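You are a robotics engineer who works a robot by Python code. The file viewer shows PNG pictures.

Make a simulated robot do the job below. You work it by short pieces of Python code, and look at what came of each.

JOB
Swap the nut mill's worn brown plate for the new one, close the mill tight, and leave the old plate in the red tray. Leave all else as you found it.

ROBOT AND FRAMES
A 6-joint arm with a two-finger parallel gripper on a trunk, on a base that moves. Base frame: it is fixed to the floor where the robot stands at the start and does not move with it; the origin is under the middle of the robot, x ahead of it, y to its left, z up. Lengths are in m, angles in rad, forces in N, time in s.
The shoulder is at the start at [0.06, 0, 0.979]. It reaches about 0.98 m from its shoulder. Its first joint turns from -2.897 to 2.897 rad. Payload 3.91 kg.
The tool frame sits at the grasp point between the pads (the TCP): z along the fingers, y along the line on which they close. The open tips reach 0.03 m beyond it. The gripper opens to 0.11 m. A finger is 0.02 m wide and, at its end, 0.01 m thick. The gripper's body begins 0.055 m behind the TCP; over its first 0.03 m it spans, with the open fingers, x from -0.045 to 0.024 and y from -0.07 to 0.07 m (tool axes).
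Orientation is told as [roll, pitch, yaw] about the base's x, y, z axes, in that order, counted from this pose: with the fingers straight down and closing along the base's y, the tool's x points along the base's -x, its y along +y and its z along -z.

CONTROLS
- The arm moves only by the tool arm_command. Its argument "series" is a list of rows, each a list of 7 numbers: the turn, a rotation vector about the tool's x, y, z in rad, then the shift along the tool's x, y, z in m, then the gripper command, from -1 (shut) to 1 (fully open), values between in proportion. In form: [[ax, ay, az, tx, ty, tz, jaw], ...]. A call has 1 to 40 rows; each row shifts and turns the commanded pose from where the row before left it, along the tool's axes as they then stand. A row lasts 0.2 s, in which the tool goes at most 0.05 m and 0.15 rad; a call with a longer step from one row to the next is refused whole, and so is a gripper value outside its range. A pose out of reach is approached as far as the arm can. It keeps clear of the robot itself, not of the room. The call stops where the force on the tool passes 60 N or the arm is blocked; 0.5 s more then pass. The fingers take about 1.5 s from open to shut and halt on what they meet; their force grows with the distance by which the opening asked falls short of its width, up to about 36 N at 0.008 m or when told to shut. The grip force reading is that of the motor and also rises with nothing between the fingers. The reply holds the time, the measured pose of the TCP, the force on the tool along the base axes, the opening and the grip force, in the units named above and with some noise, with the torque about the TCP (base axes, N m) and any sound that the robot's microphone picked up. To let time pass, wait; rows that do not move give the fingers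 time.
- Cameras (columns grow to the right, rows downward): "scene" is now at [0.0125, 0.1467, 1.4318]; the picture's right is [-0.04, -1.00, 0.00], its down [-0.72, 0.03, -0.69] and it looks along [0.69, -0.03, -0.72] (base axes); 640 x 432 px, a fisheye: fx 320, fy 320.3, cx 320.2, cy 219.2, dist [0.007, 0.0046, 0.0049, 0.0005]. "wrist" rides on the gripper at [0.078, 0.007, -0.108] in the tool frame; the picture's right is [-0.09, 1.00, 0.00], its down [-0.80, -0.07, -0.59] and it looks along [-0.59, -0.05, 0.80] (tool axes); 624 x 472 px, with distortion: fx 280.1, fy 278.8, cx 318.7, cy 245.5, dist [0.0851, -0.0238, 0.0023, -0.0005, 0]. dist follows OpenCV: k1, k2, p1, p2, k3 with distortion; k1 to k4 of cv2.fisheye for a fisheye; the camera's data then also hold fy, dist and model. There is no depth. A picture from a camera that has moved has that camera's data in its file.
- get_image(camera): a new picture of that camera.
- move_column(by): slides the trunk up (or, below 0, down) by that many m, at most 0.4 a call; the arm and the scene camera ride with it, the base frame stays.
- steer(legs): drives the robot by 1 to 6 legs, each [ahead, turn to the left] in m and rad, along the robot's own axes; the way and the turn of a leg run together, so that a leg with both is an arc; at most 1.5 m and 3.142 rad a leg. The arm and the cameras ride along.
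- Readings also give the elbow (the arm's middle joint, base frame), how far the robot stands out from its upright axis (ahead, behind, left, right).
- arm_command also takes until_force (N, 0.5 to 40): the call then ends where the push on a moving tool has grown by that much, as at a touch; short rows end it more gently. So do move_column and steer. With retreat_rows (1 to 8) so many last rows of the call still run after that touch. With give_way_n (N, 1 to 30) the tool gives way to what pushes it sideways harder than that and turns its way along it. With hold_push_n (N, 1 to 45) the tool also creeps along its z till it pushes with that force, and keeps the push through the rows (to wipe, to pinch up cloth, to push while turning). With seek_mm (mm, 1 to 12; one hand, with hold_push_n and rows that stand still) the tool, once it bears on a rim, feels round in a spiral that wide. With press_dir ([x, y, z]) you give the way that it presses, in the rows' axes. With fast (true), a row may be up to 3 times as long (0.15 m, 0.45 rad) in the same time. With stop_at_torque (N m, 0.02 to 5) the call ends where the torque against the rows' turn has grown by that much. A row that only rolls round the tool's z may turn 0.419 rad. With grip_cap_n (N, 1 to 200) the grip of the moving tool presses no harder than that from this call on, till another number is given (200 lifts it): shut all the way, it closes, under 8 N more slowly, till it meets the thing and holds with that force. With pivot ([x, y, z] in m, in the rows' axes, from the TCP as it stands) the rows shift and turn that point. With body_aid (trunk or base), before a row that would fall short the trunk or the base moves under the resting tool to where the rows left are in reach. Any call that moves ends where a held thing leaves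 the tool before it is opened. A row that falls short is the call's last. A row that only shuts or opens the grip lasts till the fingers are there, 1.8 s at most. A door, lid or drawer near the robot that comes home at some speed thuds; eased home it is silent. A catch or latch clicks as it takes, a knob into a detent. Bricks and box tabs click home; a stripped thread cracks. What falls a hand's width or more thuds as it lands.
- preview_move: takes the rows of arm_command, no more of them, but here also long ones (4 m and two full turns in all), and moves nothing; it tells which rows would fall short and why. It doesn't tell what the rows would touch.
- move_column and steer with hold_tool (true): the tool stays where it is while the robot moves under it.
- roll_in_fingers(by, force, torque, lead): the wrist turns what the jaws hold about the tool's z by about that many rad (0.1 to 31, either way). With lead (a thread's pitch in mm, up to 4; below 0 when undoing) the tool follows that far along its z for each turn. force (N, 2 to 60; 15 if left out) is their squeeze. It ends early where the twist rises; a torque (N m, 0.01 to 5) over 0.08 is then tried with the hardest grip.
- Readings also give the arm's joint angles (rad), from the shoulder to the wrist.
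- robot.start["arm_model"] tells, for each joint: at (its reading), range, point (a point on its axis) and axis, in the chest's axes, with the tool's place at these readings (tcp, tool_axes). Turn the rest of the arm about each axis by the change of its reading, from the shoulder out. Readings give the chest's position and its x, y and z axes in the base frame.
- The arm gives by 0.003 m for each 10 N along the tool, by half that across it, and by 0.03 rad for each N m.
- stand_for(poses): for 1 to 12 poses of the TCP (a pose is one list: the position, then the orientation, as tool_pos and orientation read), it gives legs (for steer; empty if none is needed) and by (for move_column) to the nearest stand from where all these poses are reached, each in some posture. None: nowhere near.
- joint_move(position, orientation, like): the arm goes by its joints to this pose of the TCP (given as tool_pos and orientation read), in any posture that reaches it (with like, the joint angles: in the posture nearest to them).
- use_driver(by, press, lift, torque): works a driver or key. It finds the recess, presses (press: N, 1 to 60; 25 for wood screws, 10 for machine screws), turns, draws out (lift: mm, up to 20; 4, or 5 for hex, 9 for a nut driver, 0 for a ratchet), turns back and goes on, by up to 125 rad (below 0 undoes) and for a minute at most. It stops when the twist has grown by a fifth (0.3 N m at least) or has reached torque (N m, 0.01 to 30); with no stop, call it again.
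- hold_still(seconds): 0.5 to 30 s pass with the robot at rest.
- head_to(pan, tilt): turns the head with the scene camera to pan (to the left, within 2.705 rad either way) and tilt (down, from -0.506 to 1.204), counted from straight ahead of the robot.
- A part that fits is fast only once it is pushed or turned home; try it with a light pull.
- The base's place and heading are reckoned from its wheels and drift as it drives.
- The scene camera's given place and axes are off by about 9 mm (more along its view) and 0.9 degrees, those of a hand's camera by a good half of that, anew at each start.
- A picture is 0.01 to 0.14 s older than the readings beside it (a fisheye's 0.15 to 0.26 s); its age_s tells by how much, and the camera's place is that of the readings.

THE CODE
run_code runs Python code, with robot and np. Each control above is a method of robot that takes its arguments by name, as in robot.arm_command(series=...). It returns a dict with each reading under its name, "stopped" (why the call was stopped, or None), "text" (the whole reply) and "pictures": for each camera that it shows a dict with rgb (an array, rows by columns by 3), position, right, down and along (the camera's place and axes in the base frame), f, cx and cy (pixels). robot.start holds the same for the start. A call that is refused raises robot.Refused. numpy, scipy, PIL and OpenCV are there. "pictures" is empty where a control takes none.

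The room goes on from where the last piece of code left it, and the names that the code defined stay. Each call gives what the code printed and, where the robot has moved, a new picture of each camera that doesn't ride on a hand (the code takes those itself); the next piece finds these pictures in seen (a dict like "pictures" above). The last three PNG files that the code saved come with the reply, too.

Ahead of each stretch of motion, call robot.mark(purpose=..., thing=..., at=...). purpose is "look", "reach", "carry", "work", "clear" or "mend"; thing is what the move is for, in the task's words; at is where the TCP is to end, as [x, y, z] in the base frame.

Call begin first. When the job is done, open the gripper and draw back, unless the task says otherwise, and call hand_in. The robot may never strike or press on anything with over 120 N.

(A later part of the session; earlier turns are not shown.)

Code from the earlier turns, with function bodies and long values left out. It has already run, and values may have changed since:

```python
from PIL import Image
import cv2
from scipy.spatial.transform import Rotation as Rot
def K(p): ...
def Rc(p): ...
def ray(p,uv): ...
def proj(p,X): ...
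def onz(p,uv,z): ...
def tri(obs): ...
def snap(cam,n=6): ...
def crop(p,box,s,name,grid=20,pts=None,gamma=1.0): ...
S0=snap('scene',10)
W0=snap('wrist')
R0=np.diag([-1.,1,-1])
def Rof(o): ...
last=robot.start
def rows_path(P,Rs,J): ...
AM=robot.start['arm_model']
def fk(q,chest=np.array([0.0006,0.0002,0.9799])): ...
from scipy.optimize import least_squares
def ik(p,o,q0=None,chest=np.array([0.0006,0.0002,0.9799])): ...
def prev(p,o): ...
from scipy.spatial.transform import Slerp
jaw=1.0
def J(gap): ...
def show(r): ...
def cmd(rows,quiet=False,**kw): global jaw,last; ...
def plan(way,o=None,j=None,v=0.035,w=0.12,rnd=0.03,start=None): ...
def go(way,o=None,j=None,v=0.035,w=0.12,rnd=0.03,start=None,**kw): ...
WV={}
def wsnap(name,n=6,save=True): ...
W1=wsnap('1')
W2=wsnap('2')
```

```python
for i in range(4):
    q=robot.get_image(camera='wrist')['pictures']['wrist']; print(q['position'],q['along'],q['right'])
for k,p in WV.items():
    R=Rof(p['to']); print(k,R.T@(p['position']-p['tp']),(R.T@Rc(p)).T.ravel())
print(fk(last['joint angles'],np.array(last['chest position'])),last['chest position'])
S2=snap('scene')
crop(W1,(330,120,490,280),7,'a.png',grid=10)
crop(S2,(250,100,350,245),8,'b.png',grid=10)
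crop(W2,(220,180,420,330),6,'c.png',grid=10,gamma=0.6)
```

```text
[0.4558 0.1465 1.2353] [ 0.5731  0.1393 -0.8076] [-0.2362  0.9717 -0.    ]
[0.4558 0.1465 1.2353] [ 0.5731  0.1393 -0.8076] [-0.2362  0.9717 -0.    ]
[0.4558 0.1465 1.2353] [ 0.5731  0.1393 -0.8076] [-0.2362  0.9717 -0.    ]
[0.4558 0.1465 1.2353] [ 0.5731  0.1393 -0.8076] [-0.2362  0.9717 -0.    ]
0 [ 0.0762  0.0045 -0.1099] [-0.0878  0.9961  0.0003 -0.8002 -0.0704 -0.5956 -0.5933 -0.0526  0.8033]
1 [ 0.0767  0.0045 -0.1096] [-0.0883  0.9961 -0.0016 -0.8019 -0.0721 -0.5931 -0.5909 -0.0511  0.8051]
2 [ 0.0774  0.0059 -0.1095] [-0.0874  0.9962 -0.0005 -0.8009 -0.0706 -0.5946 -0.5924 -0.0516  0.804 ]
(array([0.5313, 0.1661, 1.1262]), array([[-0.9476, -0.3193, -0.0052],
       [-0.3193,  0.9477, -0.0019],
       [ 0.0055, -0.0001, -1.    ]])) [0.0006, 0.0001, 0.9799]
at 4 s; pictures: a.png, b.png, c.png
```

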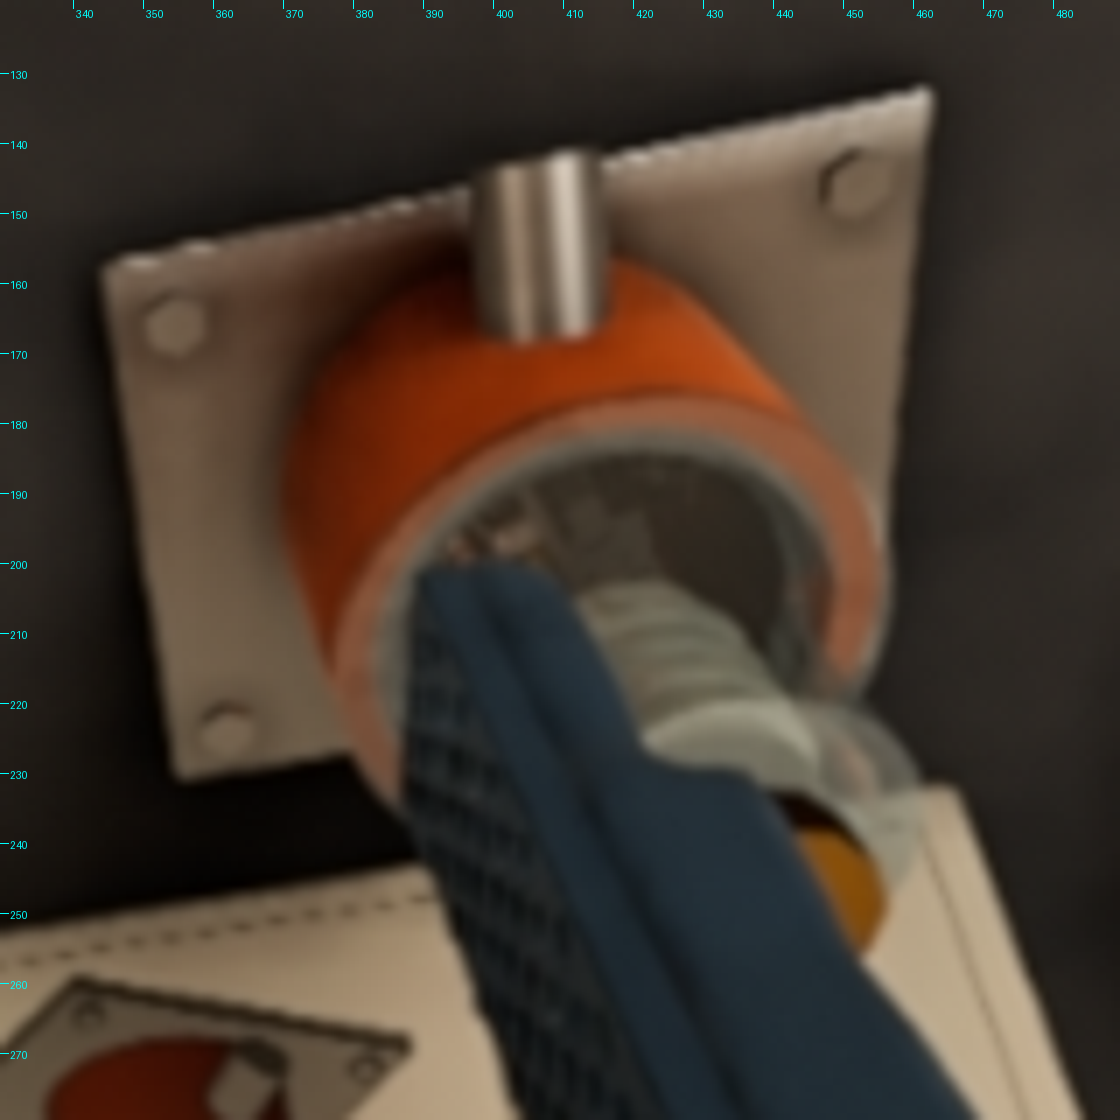

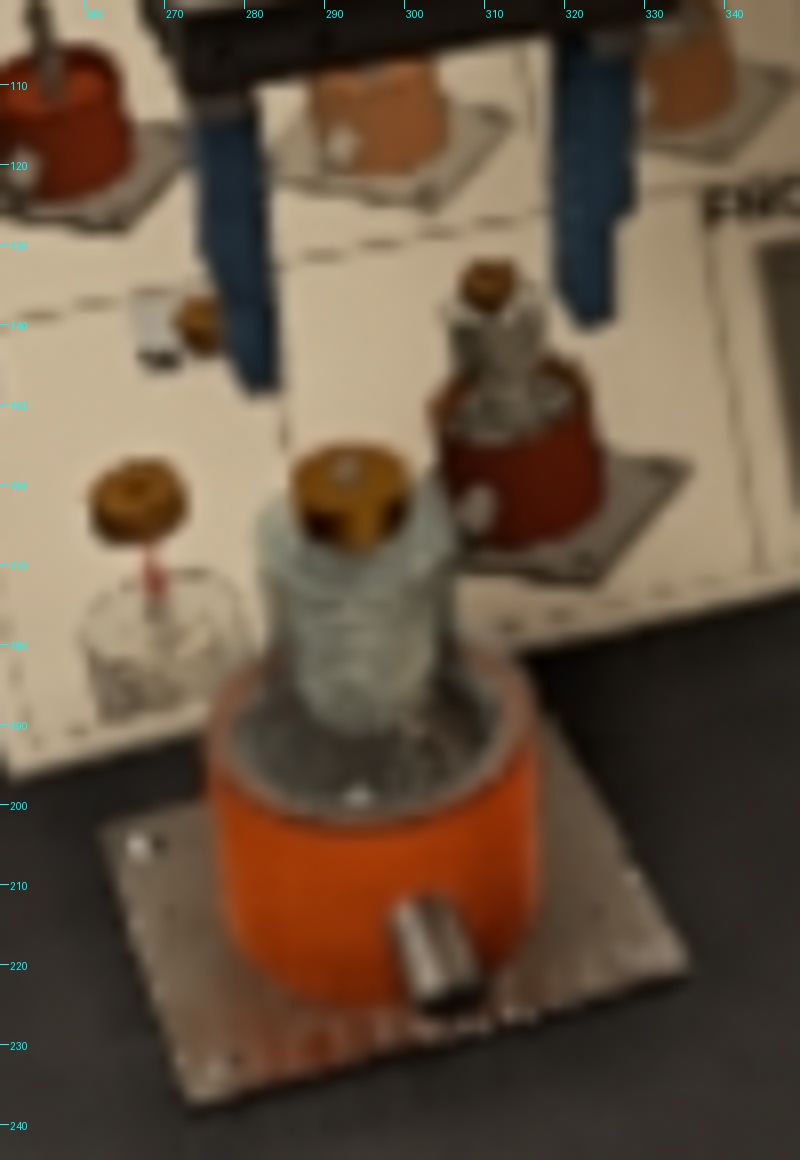

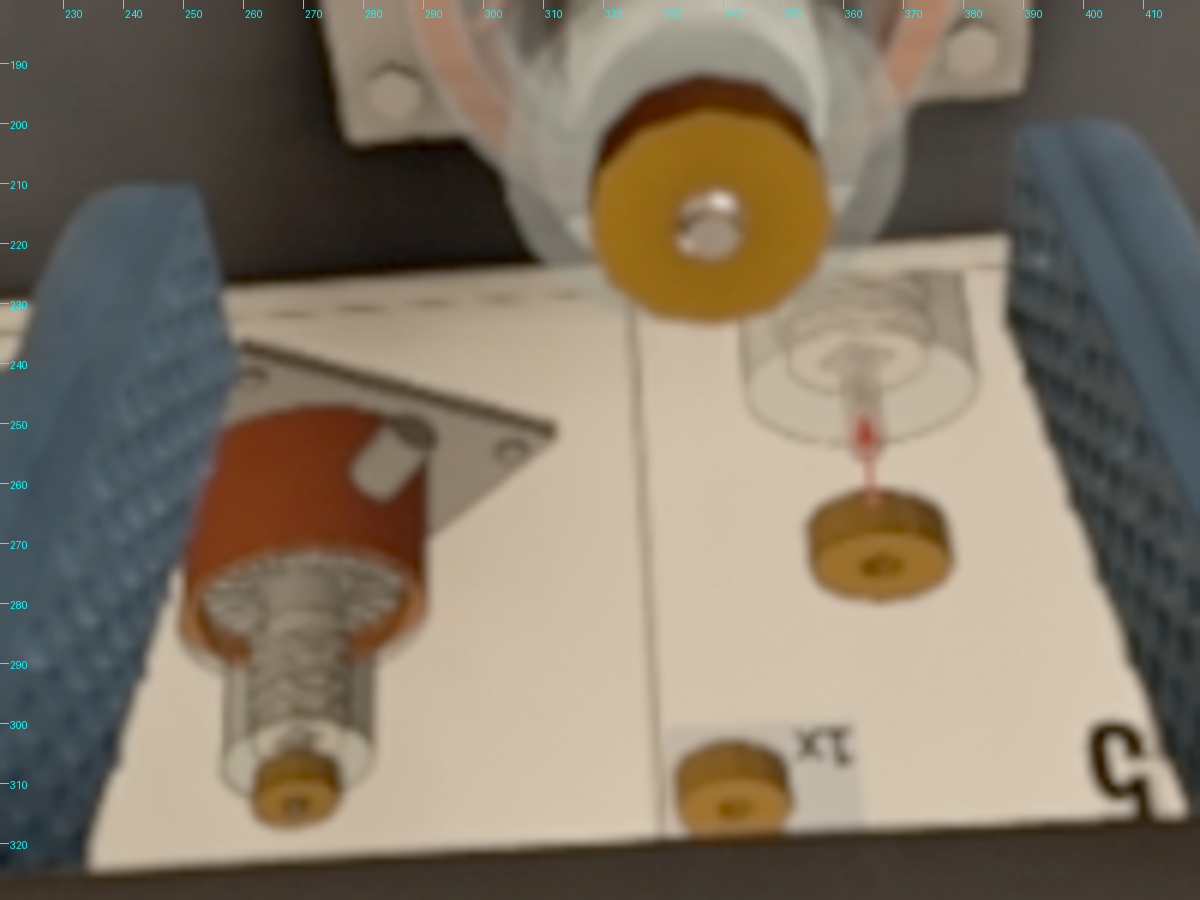

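```python
# nominal mount from the start pose
Pst,Rst=fk(AM['at']); u_,s_,vt_=np.linalg.svd(Rst); Rst=u_@vt_
MR=Rst.T@Rc(W0); Mt=Rst.T@(W0['position']-Pst); print(Mt,MR.T)
def toolpose(p):
    R=Rc(p)@MR.T; return p['position']-R@Mt,R
for k,p in WV.items():
    P,R=toolpose(p); print(k,P,p['tp'],Rot.from_matrix(R@R0).as_euler('xyz'),p['to'])
P,R=toolpose(W2)
for x in (0.005,0.01):
  print(x,proj(W2,[P+R@[x,-.035,.03],P+R@[x,.035,.03]]),proj(S2,[P+R@[x,-.04,.03],P+R@[x,.04,.03]]))
OBS={'A':{'0':(501,217.5),'1':(344.1,157.4),'2':(258.9,103.9),'S':(335.7,220)},
'B':{'1':(462.9,131.6),'2':(399.1,89.9),'S':(273.5,236.8)},
'C':{'2':(390.1,194.5),'S':(262,203.2)},
'D':{'1':(354.5,231.1),'2':(277.7,203.3)},
'bA':{'0':(513.5,223),'1':(354.5,166.4),'2':(271.9,116.3)},
'bB':{'1':(452.4,145.9),'2':(386.5,106.1)},
'bD':{'1':(361.9,224.2),'2':(285.3,195.3)},
'cp':{'1':(388.2,268.9),'2':(312.3,251.3)},
'cn':{'0':(621.5,326),'2':(366.5,273.5),'S':(266.6,160.7)},
'cBL':{'1':(466.6,231.9),'S':(250.7,197.2)},
'cBR':{'2':(105.5,238),'S':(395.5,162.3)},
'ctop':{'1':(262.7,303.7),'2':(155.7,281),'S':(365.7,143.3)},
'tc':{'0':(240,231),'1':(44.5,121.3)},
'stud':{'2':(338.1,218.7),'S':(292.7,158)}}
def corr(p,c):
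    q=dict(p); R=Rc(p); q['position']=p['position']+R@c[:3]; R2=R@Rot.from_rotvec(c[3:]).as_matrix()
    q['right'],q['down'],q['along']=R2.T; return q
cw=np.zeros(6);cs=np.zeros(6)
def cam(k,a=None,b=None):
    return corr(S0,cs if b is None else b) if k=='S' else corr(WV[k],cw if a is None else a)
def BA(extra=None,verbose=True):
    global cw,cs,PT
    names=[n for n in OBS if len(OBS[n])>1]
    X0=np.array([tri([(cam(k),uv) for k,uv in OBS[n].items()])[0] for n in names])
    ks=set(k for n in names for k in OBS[n])
    def f(x):
        C={k:cam(k,x[:6],x[6:12]) for k in ks}; X=x[12:].reshape(-1,3); r=[x[:3]/.003,x[3:6]/.006,x[6:9]/.006,x[9:12]/.01]
        for n,Xi in zip(names,X):
            for k,uv in OBS[n].items(): r.append((proj(C[k],Xi)-uv)/.5)
        if extra: r.append(extra(x[:6],x[6:12],dict(zip(names,X))))
        return np.concatenate(r)
    s=least_squares(f,np.r_[cw,cs,X0.ravel()],x_scale=0.003,loss='soft_l1',f_scale=2)
    cw,cs=s.x[:6],s.x[6:12]; PT=dict(zip(names,s.x[12:].reshape(-1,3)))
    sd=np.sqrt(np.diag(np.linalg.inv(s.jac.T@s.jac)))
    print('cw',cw,sd[:6],'cs',cs,sd[6:12],'cost',s.cost)
    if verbose:
      for i,n in enumerate(names): print(n,PT[n],sd[12+3*i:15+3*i],{k:tuple(np.round(proj(cam(k),PT[n])-uv,1).tolist()) for k,uv in OBS[n].items()})
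BA()
```

```text
[ 0.0774  0.0047 -0.1084] [[-0.0878  0.9961  0.0004]
 [-0.8007 -0.0704 -0.5949]
 [-0.5926 -0.0526  0.8038]]
0 [ 0.3872 -0.1379  1.1249] [ 0.3859 -0.1377  1.1233] [-0.      0.0001  0.    ] [0.    0.001 0.   ]
1 [0.4793 0.0598 1.1603] [0.4788 0.0597 1.1593] [0.0012 0.0001 0.1965] [-0.001 -0.002  0.197]
2 [0.5299 0.1667 1.1264] [0.5304 0.1655 1.1253] [0.0009 0.0063 0.3264] [0.    0.006 0.326]
0.005 [[259.0005 206.8817]
 [386.3037 196.854 ]] [[320.1266 142.1073]
 [280.112  150.6104]]
0.01 [[256.9871 198.7847]
 [386.8712 188.341 ]] [[321.0535 143.3945]
 [280.8142 151.9832]]
cw [-0.0019 -0.001  -0.0005 -0.006   0.0038 -0.0136] [0.0029 0.0029 0.0029 0.0051 0.0043 0.003 ] cs [ 0.0059  0.0009 -0.0019  0.0091 -0.0127 -0.0029] [0.0043 0.0046 0.0041 0.0063 0.0062 0.0052] cost 26.36805252979909
A [0.5297 0.095  0.8947] [0.0036 0.0033 0.0035] {'0': (0.2, -0.6), '1': (-0.4, 1.0), '2': (0.1, -0.2), 'S': (-0.1, -0.0)}
B [0.4802 0.236  0.8956] [0.0034 0.003  0.0043] {'1': (0.1, 0.2), '2': (0.1, -0.0), 'S': (0.5, 0.3)}
C [0.5937 0.2754 0.8952] [0.0042 0.0034 0.0052] {'2': (-0.1, -0.1), 'S': (-0.2, -0.1)}
D [0.6459 0.1337 0.8916] [0.0048 0.0036 0.0053] {'1': (-0.0, 0.0), '2': (0.0, -0.0)}
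bA [0.5374 0.1107 0.8993] [0.0036 0.0033 0.0035] {'0': (0.1, -0.2), '1': (-0.1, 0.1), '2': (-0.0, 0.1)}
bB [0.4968 0.2281 0.9002] [0.0035 0.0031 0.0049] {'1': (-0.0, 0.0), '2': (0.0, -0.0)}
bD [0.6292 0.1416 0.8955] [0.0047 0.0036 0.0052] {'1': (-0.0, 0.1), '2': (0.0, -0.1)}
cp [0.6877 0.1933 0.928 ] [0.0055 0.0037 0.0056] {'1': (0.0, -0.1), '2': (-0.0, 0.1)}
cn [0.6818 0.2649 0.9609] [0.0045 0.0036 0.0043] {'0': (0.3, -0.7), '2': (-0.8, 0.6), 'S': (-0.3, 0.3)}
cBL [0.6266 0.3104 0.889 ] [0.0049 0.004  0.0056] {'1': (-0.2, -0.3), 'S': (-0.5, -0.6)}
cBR [ 0.7709 -0.0995  0.8859] [0.0069 0.0056 0.0062] {'2': (0.0, -0.0), 'S': (0.1, -0.1)}
ctop [ 0.7711 -0.0032  0.9516] [0.0056 0.0043 0.0042] {'1': (-0.2, 0.7), '2': (0.1, -0.5), 'S': (-0.1, -0.0)}
tc [ 0.534  -0.2705  0.8918] [0.0045 0.0042 0.0039] {'0': (-0.5, 3.0), '1': (0.5, -1.0)}
stud [0.558  0.1851 1.0526] [0.0039 0.0032 0.0042] {'2': (0.2, 0.1), 'S': (0.5, 0.1)}
at 4 s; pictures: none, as the robot has not moved
```

```python
c2=cam('2')
vs=[(340,197.5),(349.5,200.5),(356,206.5),(358.3,215.5),(355.3,224.5),(346.5,231),(336,233),(326,230),(319,222),(318.5,212.5),(322,205),(330,199.5)]
V=onz(c2,vs,1.048); c=V.mean(0); print(c,np.linalg.norm(V-c,axis=1)); a=np.arctan2(*(V-c)[:,[1,0]].T); print(np.degrees(a)%30)
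ph=np.angle(np.exp(12j*a).mean())/12; print(ph,[ph+np.pi/12+k*np.pi/6 for k in range(-4,2)])
yaw0=min([ph+np.pi/12+k*np.pi/6 for k in range(-6,2)],key=lambda y:abs(y+1.0))
robot.mark(purpose="reach",thing="the mill's brass nut",at=[0.559,0.185,1.066])
go([0.559,0.185,1.098],[0,0,yaw0],j=J(0.05))
W3=wsnap('3'); S3=snap('scene')
crop(W3,(230,40,430,290),4.5,'a.png',grid=10)
crop(S3,(250,100,350,245),8,'b.png',grid=10)
```

```text
[0.5575 0.1851 1.048 ] [0.015  0.0149 0.0152 0.0155 0.0162 0.0163 0.0166 0.0164 0.0159 0.0152
 0.0152 0.0149]
[11.4012 12.1841 14.3377 13.4947 13.1443 11.1369 11.0706 10.932   7.3356
  5.5777  9.0727 10.3822]
0.19050409060719395 [np.float64(-1.642091623986852), np.float64(-1.1184928483885532), np.float64(-0.5948940727902543), np.float64(-0.07129529719195549), np.float64(0.45230347840634333), np.float64(0.9759022540046421)]
{'stopped': None, 't': 7.3, 'tool_pos': [0.5613, 0.1855, 1.0992], 'orientation': [0.004, -0.003, -1.12], 'contact_force': [0.1, -0.2, -0.5], 'moment': [-0.02, 0.01, 0.01], 'finger_gap': 0.0502, 'grip_force': 0.1}
['joint angles: [-0.354, 0.325, 0.0, 1.459, -0.003, 1.353, 1.475]', "joints allow a turn about the tool's z of: [1.396, -4.363]"]
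at 7 s; pictures: scene, w.png, a.png, b.png
```

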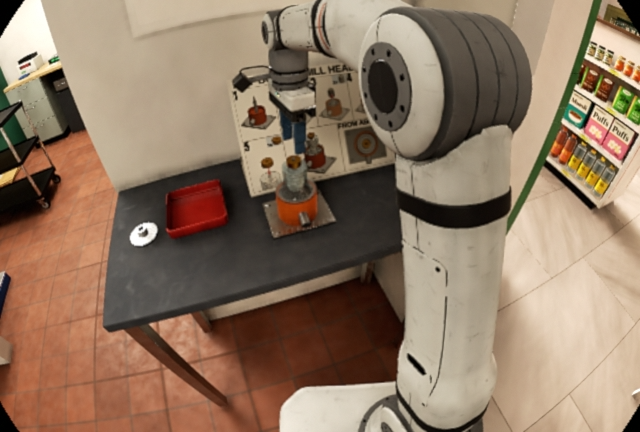

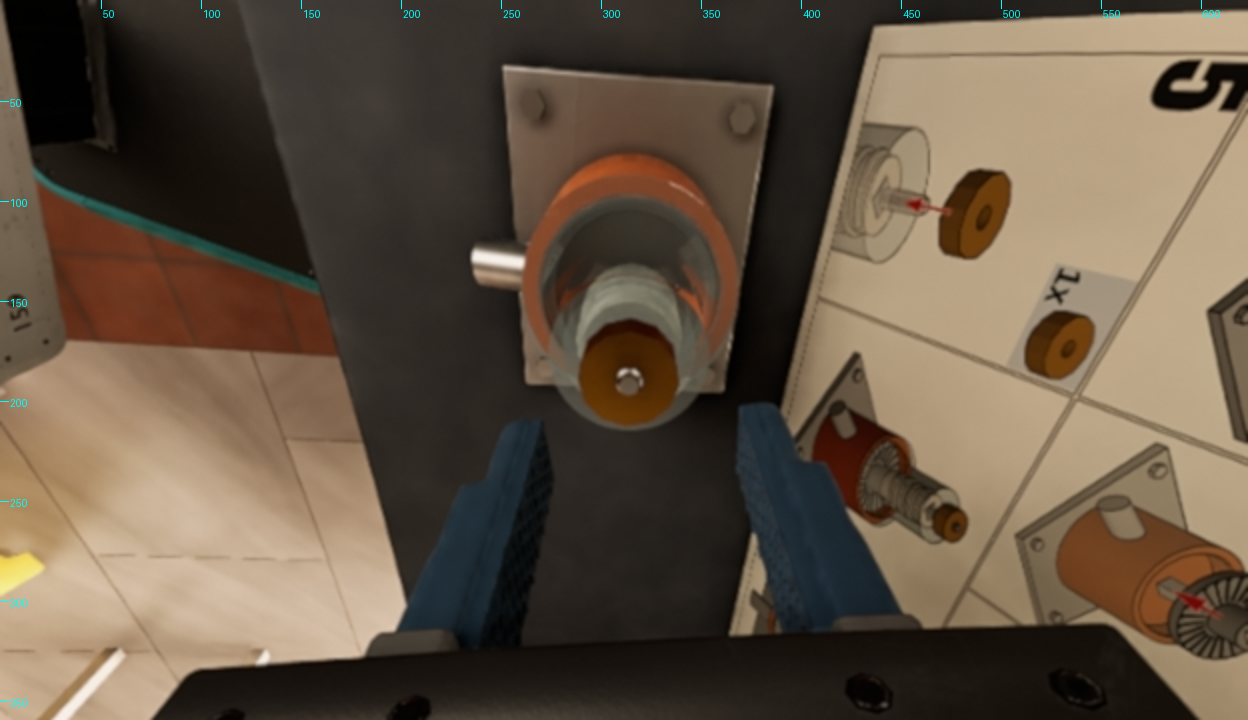

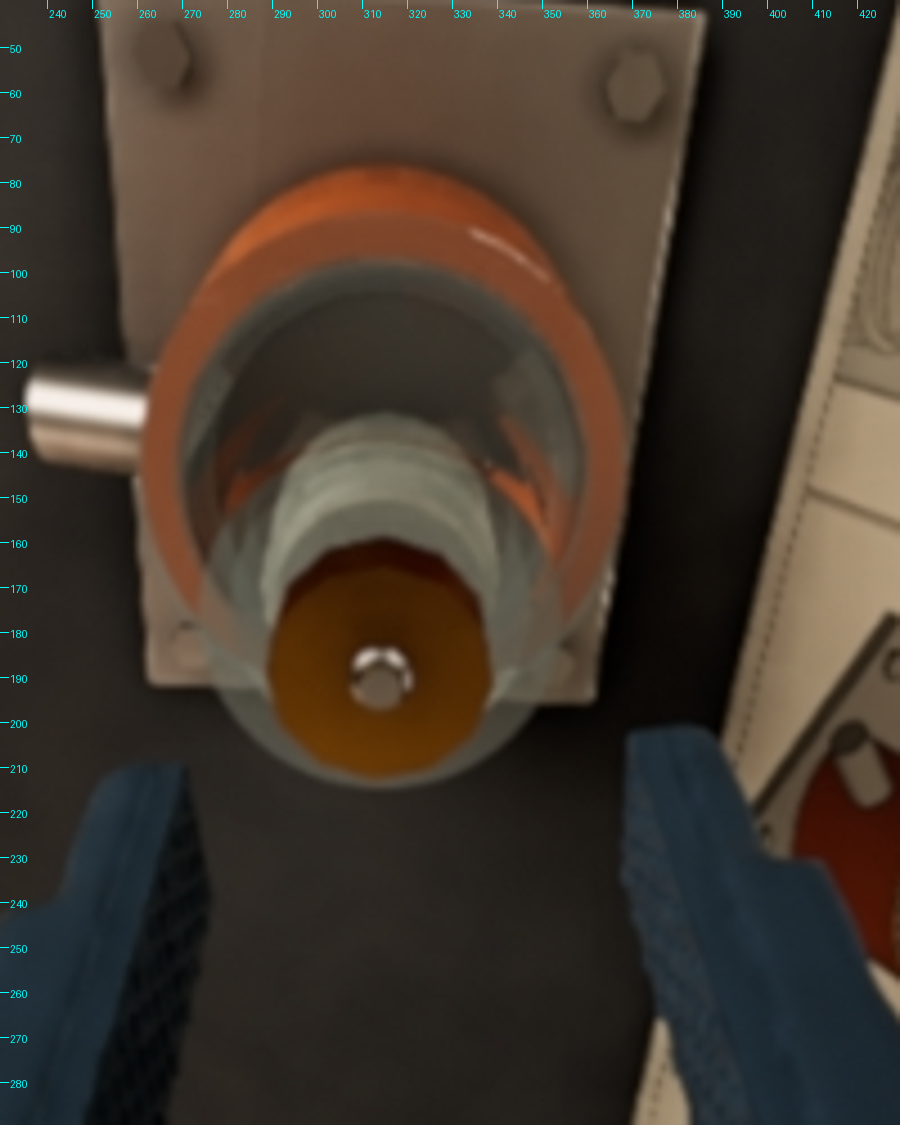

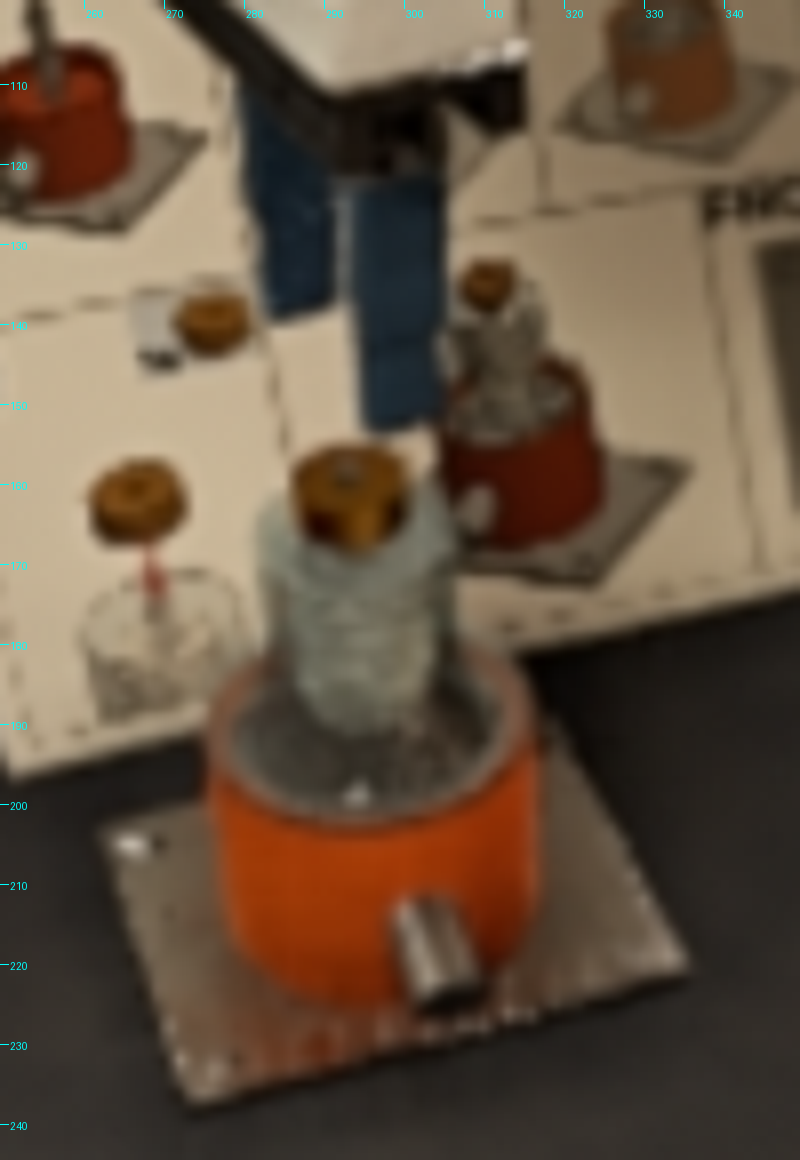

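```python
for n,uv in dict(B=(251,32.5),C=(386.5,42.2),A=(262.4,191.7),D=(361.7,195.7),bB=(265.3,51.5),bA=(271.9,183.3),stud=(313.9,192.6),cn=(491.5,107.5),cBL=(436.5,12.5),cp=(428.5,175.5)).items(): OBS[n]['3']=uv
OBS['bC']={'2':(381.5,187.9),'3':(370.6,59.1)}
OBS['c1x']={'2':(342,314),'3':(533.5,173.5),'S':(276.1,139)}
OBS['cst']={'2':(268.8,313.5),'3':(477,262.5)}
OBS['nut']={'2':(338.1,215.9),'3':(314.2,189.1),'S':(293,159.5)}
BA()
P,R=toolpose(W3); print(P,Rot.from_matrix(R@R0).as_euler('xyz'),fk(last['joint angles'],np.array(last['chest position']))[0])
for k,g in (('2',.07),('3',.0502)):
  P,R=toolpose(WV[k])
  for x in (0.005,0.0075,0.01): print(k,x,proj(cam(k),[P+R@[x,-g/2,.03],P+R@[x,g/2,.03]]).ravel(),proj(cam('S'),[P+R@[x,-g/2-.005,.03],P+R@[x,g/2+.005,.03]]).ravel())
crop(W3,(480,190,624,340),7,'a.png',grid=0)
```

```text
cw [-0.0009 -0.0017 -0.0019  0.005   0.0058 -0.0115] [0.0006 0.0018 0.0025 0.0028 0.0017 0.0015] cs [ 0.0042  0.0049 -0.0012  0.0087 -0.0118 -0.0022] [0.0033 0.0041 0.0034 0.0054 0.0042 0.0039] cost 44.026272591549784
A [0.5232 0.096  0.8962] [0.0005 0.0004 0.0032] {'0': (0.3, -0.7), '1': (-0.5, 0.9), '2': (0.2, -0.8), 'S': (0.1, -0.3), '3': (0.6, 0.1)}
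B [0.4753 0.2378 0.8935] [0.0005 0.0005 0.0035] {'1': (-0.7, 0.5), '2': (0.2, 0.6), 'S': (0.0, 0.7), '3': (-0.8, -0.2)}
C [0.5892 0.2759 0.8936] [0.0007 0.0006 0.0039] {'2': (-0.6, 0.3), 'S': (-0.2, -0.1), '3': (-0.2, -0.3)}
D [0.6377 0.1343 0.8939] [0.0008 0.0005 0.0036] {'1': (0.1, 0.2), '2': (-0.0, -0.4), '3': (0.2, 0.1)}
bA [0.5311 0.1118 0.9002] [0.0005 0.0004 0.0032] {'0': (0.2, -0.4), '1': (-0.1, 0.1), '2': (0.4, -0.4), '3': (0.6, 0.7)}
bB [0.4915 0.2301 0.8983] [0.0004 0.0005 0.0034] {'1': (-0.3, -0.1), '2': (0.7, 0.1), '3': (0.0, 0.2)}
bD [0.6225 0.1423 0.8962] [0.0022 0.0007 0.005 ] {'1': (-0.1, 0.3), '2': (0.1, -0.2)}
cp [0.6798 0.1934 0.9289] [0.0009 0.0005 0.0035] {'1': (0.1, -0.1), '2': (0.1, -0.3), '3': (0.2, 0.2)}
cn [0.6754 0.2651 0.9601] [0.0008 0.0005 0.0034] {'0': (0.4, -1.1), '2': (-0.5, 0.2), 'S': (-0.3, 0.3), '3': (0.2, 0.3)}
cBL [0.6188 0.308  0.8922] [0.0009 0.0007 0.004 ] {'1': (-0.7, -0.1), 'S': (0.1, -1.2), '3': (-0.1, -0.4)}
cBR [ 0.7624 -0.0969  0.8861] [0.0045 0.0033 0.0059] {'2': (0.0, -0.0), 'S': (0.0, -0.0)}
ctop [ 0.7636 -0.0016  0.9509] [0.0031 0.0012 0.0042] {'1': (-0.2, 1.0), '2': (0.1, -0.6), 'S': (-0.1, 0.1)}
tc [ 0.5271 -0.2669  0.8931] [0.0014 0.0014 0.0037] {'0': (-0.5, 3.3), '1': (0.5, -1.1)}
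stud [0.5563 0.1865 1.0486] [0.0004 0.0004 0.0031] {'2': (0.1, 0.2), 'S': (0.4, 0.1), '3': (-0.1, -0.1)}
bC [0.5812 0.2601 0.8984] [0.0007 0.0005 0.0041] {'2': (-0.3, 0.3), '3': (-0.2, -0.2)}
c1x [0.709  0.2393 1.0049] [0.0014 0.0005 0.0034] {'2': (-0.2, -0.0), '3': (-0.0, -0.1), 'S': (-0.3, -0.3)}
cst [0.7342 0.1528 1.0008] [0.0016 0.0007 0.0035] {'2': (0.2, -0.5), '3': (0.2, 0.3)}
nut [0.5563 0.1867 1.0441] [0.0004 0.0004 0.0031] {'2': (0.1, 0.2), '3': (-0.1, 0.0), 'S': (0.1, 0.4)}
[0.5624 0.1853 1.1007] [ 0.0044 -0.0014 -1.1189] [0.5618 0.1847 1.1007]
2 0.005 [260.1104 211.1655 385.8113 202.9226] [321.8643 142.6292 281.9532 150.9842]
2 0.0075 [259.2008 207.2349 386.1336 198.8223] [322.3178 143.2612 282.2938 151.6576]
2 0.01 [258.2713 203.2258 386.4646 194.6382] [322.7741 143.8972 282.6366 152.3356]
3 0.005 [277.6401 210.0762 367.6008 204.178 ] [296.9698 155.5321 285.32   141.4541]
3 0.0075 [276.9013 206.131  367.7406 200.1118] [295.8167 155.8796 284.2298 141.7669]
3 0.01 [276.1465 202.1069 367.8849 195.9629] [294.6609 156.2286 283.1374 142.0809]
at 7 s; pictures: a.png
```

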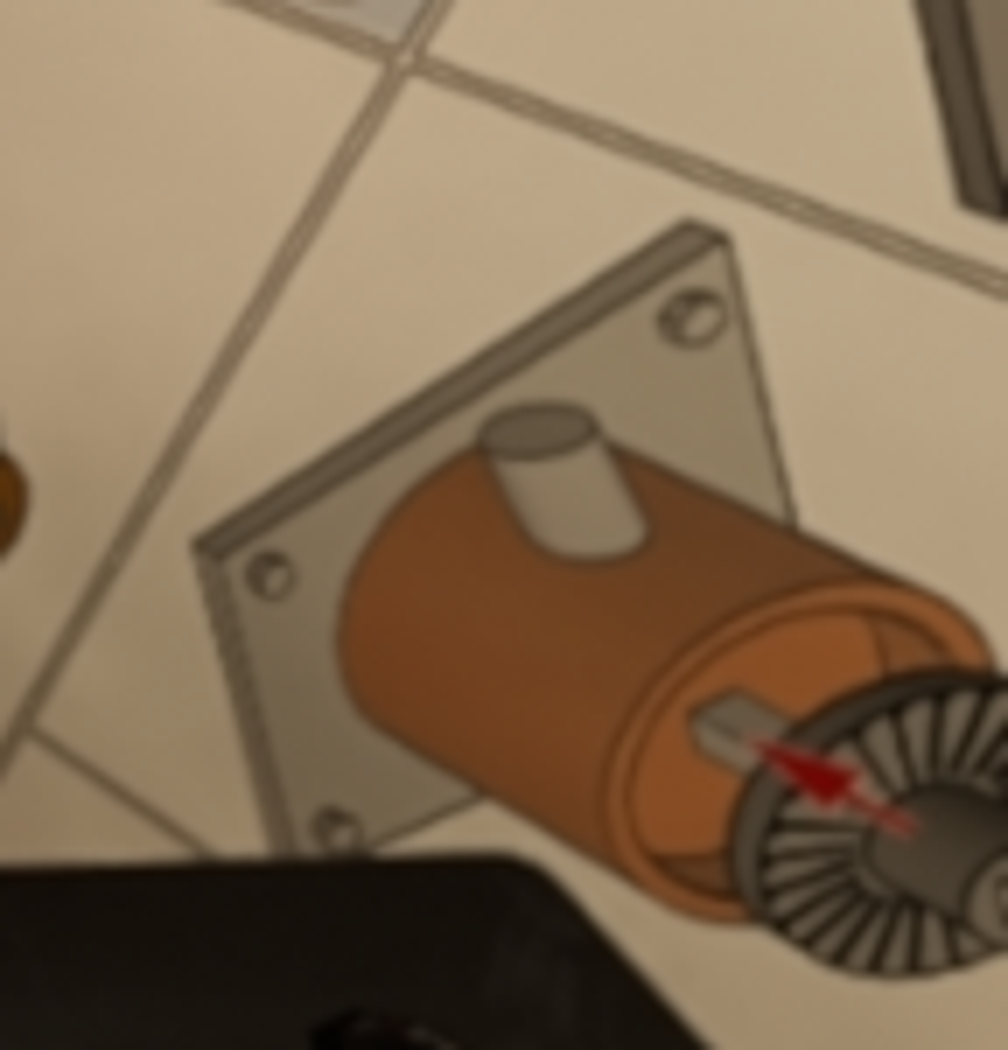

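```python
def toolcam(k='3'):
    c=cam(k); P,R=toolpose(WV[k]); q=dict(c); q['position']=R.T@(c['position']-P)
    for n in ('right','down','along'): q[n]=R.T@c[n]
    return q
tc=toolcam()
for g,l,r_ in ((.07,(252,210.5),(388.5,200.5)),(.0502,(270.5,209.5),(368.5,202))):
    s=least_squares(lambda x:np.r_[proj(tc,x+[0,-g/2,0])-l,proj(tc,x+[0,g/2,0])-r_],[0.01,0,.03]); print(s.x,s.fun)
for g,l,r_ in ((.07,(259,240),(387,232)),(.0502,(276.3,238),(367,233))):
    s=least_squares(lambda x:np.r_[proj(tc,x+[0,-g/2,0])-l,proj(tc,x+[0,g/2,0])-r_],[0.01,0,.03]); print(s.x,s.fun)
AX=np.array([0.5563,0.1864])
def rz(k,uvs,ax=None):
    ax=AX if ax is None else ax
    c=cam(k); s=least_squares(lambda x:np.linalg.norm(onz(c,uvs,x[1])[:,:2]-ax,axis=1)-x[0],[0.02,1.0]); return s.x,s.fun
print('nut top',rz('2',vs))
print('nut bottom',rz('2',[(339,191.8),(349,194.5),(329.5,194),(322,199)]))
print('cover top',rz('3',[(314.5,214),(275,173),(354,173)]),rz('2',[(303.5,207),(370,203),(312,224),(361,222)]))
print('rim',rz('3',[(315,86.5),(260.5,141),(368.5,141)]),rz('2',[(333,127.5),(287,174),(379.5,168)]))
def circ(c,r,z,n=36,ph=0): a=np.arange(n)*2*np.pi/n+ph; return np.c_[c[0]+r*np.cos(a),c[1]+r*np.sin(a),np.full(n,z)]
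crop(W3,(240,180,400,330),7,'a.png',grid=10,gamma=0.6)
crop(W0,(150,180,500,330),3.5,'b.png',grid=10,gamma=0.6)
crop(W2,(290,170,390,250),10,'c.png',grid=10,pts=proj(cam('2'),np.r_[circ(AX,.016,1.044,12,.19),circ(AX,.016,1.032,12,.19)]),gamma=.6)
```

```text
[ 0.0117 -0.0011  0.0194] [-0.0318 -0.5198  0.0356  0.5076]
[ 0.0119 -0.0012  0.0189] [-0.0334 -0.5361  0.0363  0.5271]
[-0.0063 -0.0008  0.018 ] [-0.0077 -0.1279  0.0076  0.1252]
[-0.0069 -0.0014  0.0195] [ 0.0151  0.2497 -0.015  -0.2459]
nut top (array([0.0159, 1.0444]), array([ 0.0002,  0.    ,  0.0001,  0.0001,  0.0003, -0.    , -0.    ,
       -0.0001, -0.0002, -0.0004, -0.    , -0.0001]))
nut bottom (array([0.0164, 1.0356]), array([ 0.0002,  0.0003, -0.0003, -0.0002]))
cover top (array([0.0269, 1.0285]), array([ 0.    , -0.0003,  0.0003])) (array([0.0278, 1.0254]), array([ 0.    , -0.0001,  0.0003, -0.0002]))
rim (array([0.0463, 0.9628]), array([ 0.    ,  0.0003, -0.0003])) (array([0.0464, 0.9639]), array([-0.0001,  0.0006, -0.0005]))
at 7 s; pictures: a.png, b.png, c.png
```

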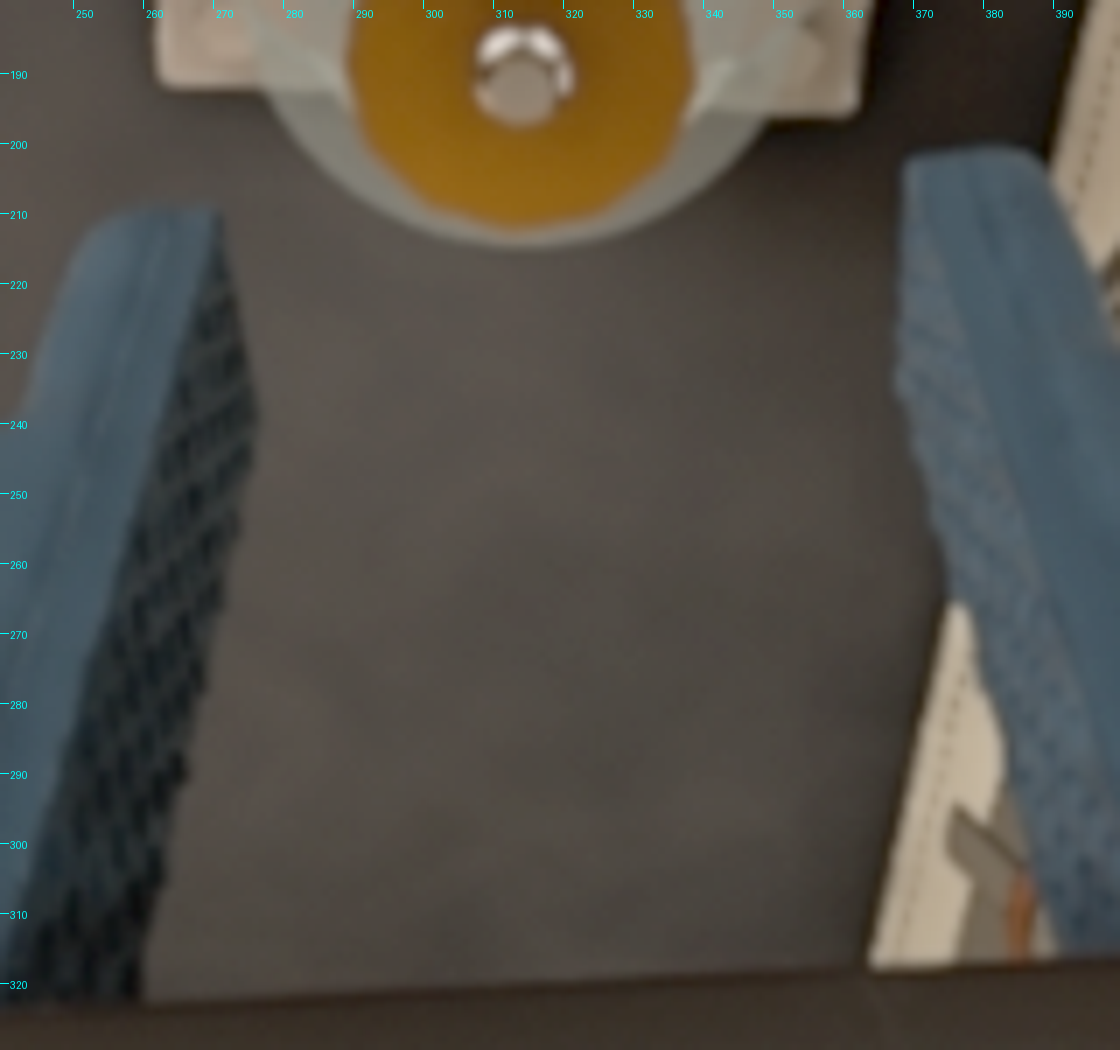

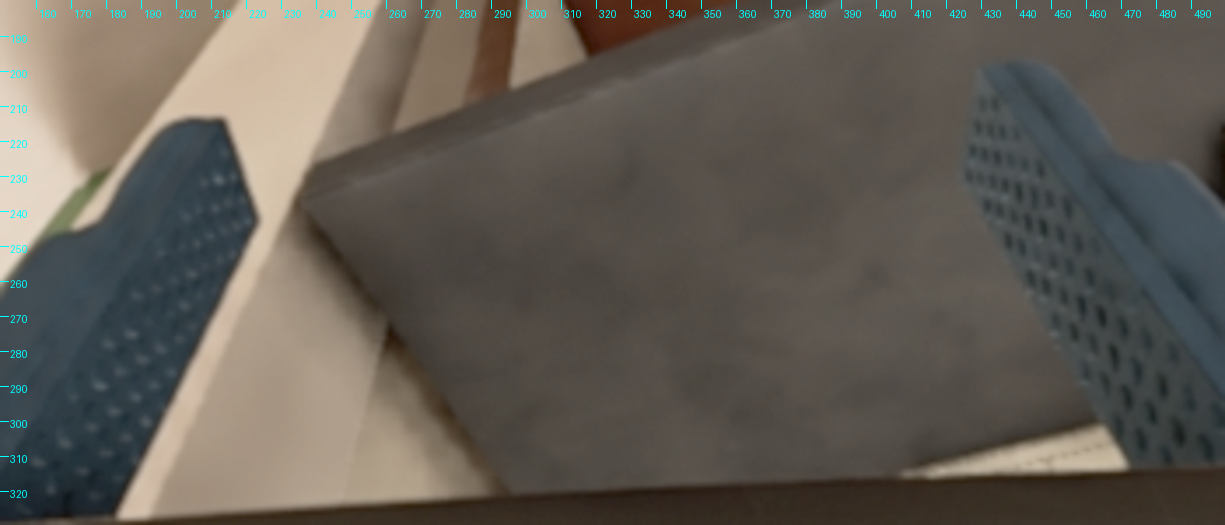

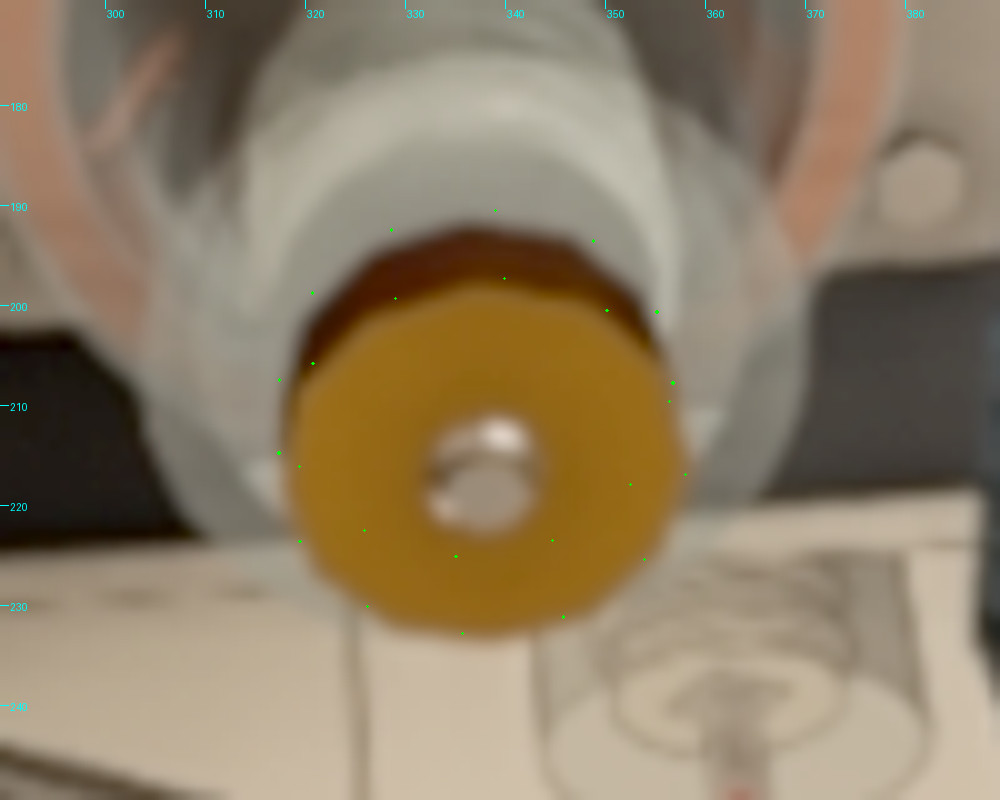

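```python
def rect(k,c,z,half=0.025,res=0.0001,gamma=0.7,C=None):
    C=cam(k) if C is None else C
    n=int(2*half/res); g=(np.arange(n)-(n-1)/2)*res
    Y,X=np.meshgrid(-g,-g)   # up=+x, left=+y
    uv=proj(C,np.c_[c[0]+X.ravel(),c[1]+Y.ravel(),np.full(n*n,z)]).reshape(n,n,2).astype(np.float32)
    im=cv2.remap(C['rgb'],uv[...,0],uv[...,1],cv2.INTER_CUBIC)
    return (255*(im/255.)**gamma).astype(np.uint8)
def polar(k,c,z,r0,r1,na=360,nr=80):
    C=cam(k); a=np.arange(na)*2*np.pi/na; r=np.linspace(r0,r1,nr); A,Rr=np.meshgrid(a,r,indexing='ij')
    uv=proj(C,np.c_[(c[0]+Rr*np.cos(A)).ravel(),(c[1]+Rr*np.sin(A)).ravel(),np.full(A.size,z)]).reshape(na,nr,2).astype(np.float32)
    return a,r,cv2.remap(C['rgb'].astype(np.float32),uv[...,0],uv[...,1],cv2.INTER_CUBIC)
for k,yw in (('2',.32),('3',-1.12)):
    a,r,im=polar(k,AX,1.044,.013,.019); g=np.gradient(im[...,2],axis=1); e=r[g.argmax(1)]
    m=np.cos(a-yw)>0.0
    for N in (10,12,14,16):
        A=np.c_[np.ones(m.sum()),np.cos(a[m]),np.sin(a[m]),np.cos(N*a[m]),np.sin(N*a[m])]; x=np.linalg.lstsq(A,e[m],rcond=None)[0]
        print(k,N,x[:3]*1000,np.hypot(*x[3:])*1000,np.arctan2(x[4],x[3])/N)
Image.fromarray(np.hstack([rect('2',AX,1.044),rect('3',AX,1.044)])).save('a.png')
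for g,l,r_ in ((.11,(213.5,214),(429,199)),(.11,(223.2,242),(425,230))):
    s=least_squares(lambda x:np.r_[proj(tc,x+[0,-g/2,0])-l,proj(tc,x+[0,g/2,0])-r_],[0.01,0,.03]); print(s.x,s.fun)
```

```text
2 10 [15.5828  1.1611  0.5208] 0.05904630413941846 0.10047718044728468
2 12 [15.5789  1.1673  0.5219] 0.1896907883331473 -0.1794707379602405
2 14 [15.5871  1.1569  0.5122] 0.12686840072192604 -0.12133952148421455
2 16 [15.582   1.1635  0.5174] 0.14069281566654165 -0.05827021640811972
3 10 [15.7249  0.3222 -0.6996] 0.07551384922324106 -0.28342184843645557
3 12 [15.7264  0.308  -0.7038] 0.21393538133870757 -0.20548047066531339
3 14 [15.7262  0.3277 -0.6947] 0.024701777051876934 -0.03934805402643766
3 16 [15.7267  0.332  -0.6918] 0.04965156889767033 0.15193410273668706
[ 0.011  -0.0012  0.0194] [-0.0265 -0.4465  0.0308  0.4302]
[-0.0067 -0.0008  0.0184] [ 0.0064  0.1059 -0.0062 -0.1023]
at 7 s; pictures: a.png
```

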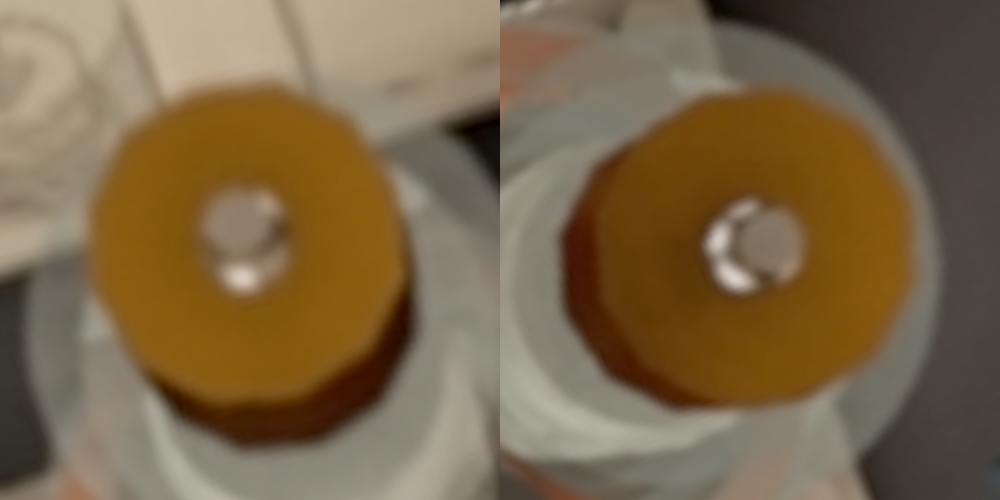

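```python
def cur(pr=True):
    p=robot.get_image(camera='wrist')['pictures']['wrist']; P,R=toolpose(p); o=Rot.from_matrix(R@R0).as_euler('xyz')
    if pr: print('true',P,o)
    return P,o
def go(way,o=None,j=None,v=0.035,w=0.12,rnd=0.03,start=None,**kw):
    r=cmd(plan(way,o,j,v,w,rnd,cur(False) if start is None else start),**kw); cur(); return r
AX=np.array([0.5564,0.1865])
robot.mark(purpose="reach",thing="the mill's brass nut",at=[*AX,1.054])
go([[*AX,1.085],[*AX,1.068]],[0,0,-0.98],j=J(0.044),v=0.012)
W4=wsnap('4'); S4=snap('scene')
crop(S4,(250,100,350,245),8,'b.png',grid=10)
crop(W4,(240,160,400,290),7,'a.png',grid=10,pts=proj(cam('4'),np.r_[circ(AX,.016,1.044,12,-.195),[PT['stud']]]))
```

```text
{'stopped': None, 't': 8.6, 'tool_pos': [0.5536, 0.1872, 1.0667], 'orientation': [-0.003, 0.0, -0.985], 'contact_force': [0.0, -0.9, 0.1], 'moment': [0.02, -0.02, 0.02], 'finger_gap': 0.0441, 'grip_force': 0.0}
['joint angles: [-0.361, 0.328, 0.0, 1.545, 0.0, 1.274, 1.346]', "joints allow a turn about the tool's z of: [1.571, -4.363]"]
true [0.5569 0.187  1.0667] [-0.0043  0.0011 -0.9848]
at 9 s; pictures: scene, w.png, b.png, a.png
```

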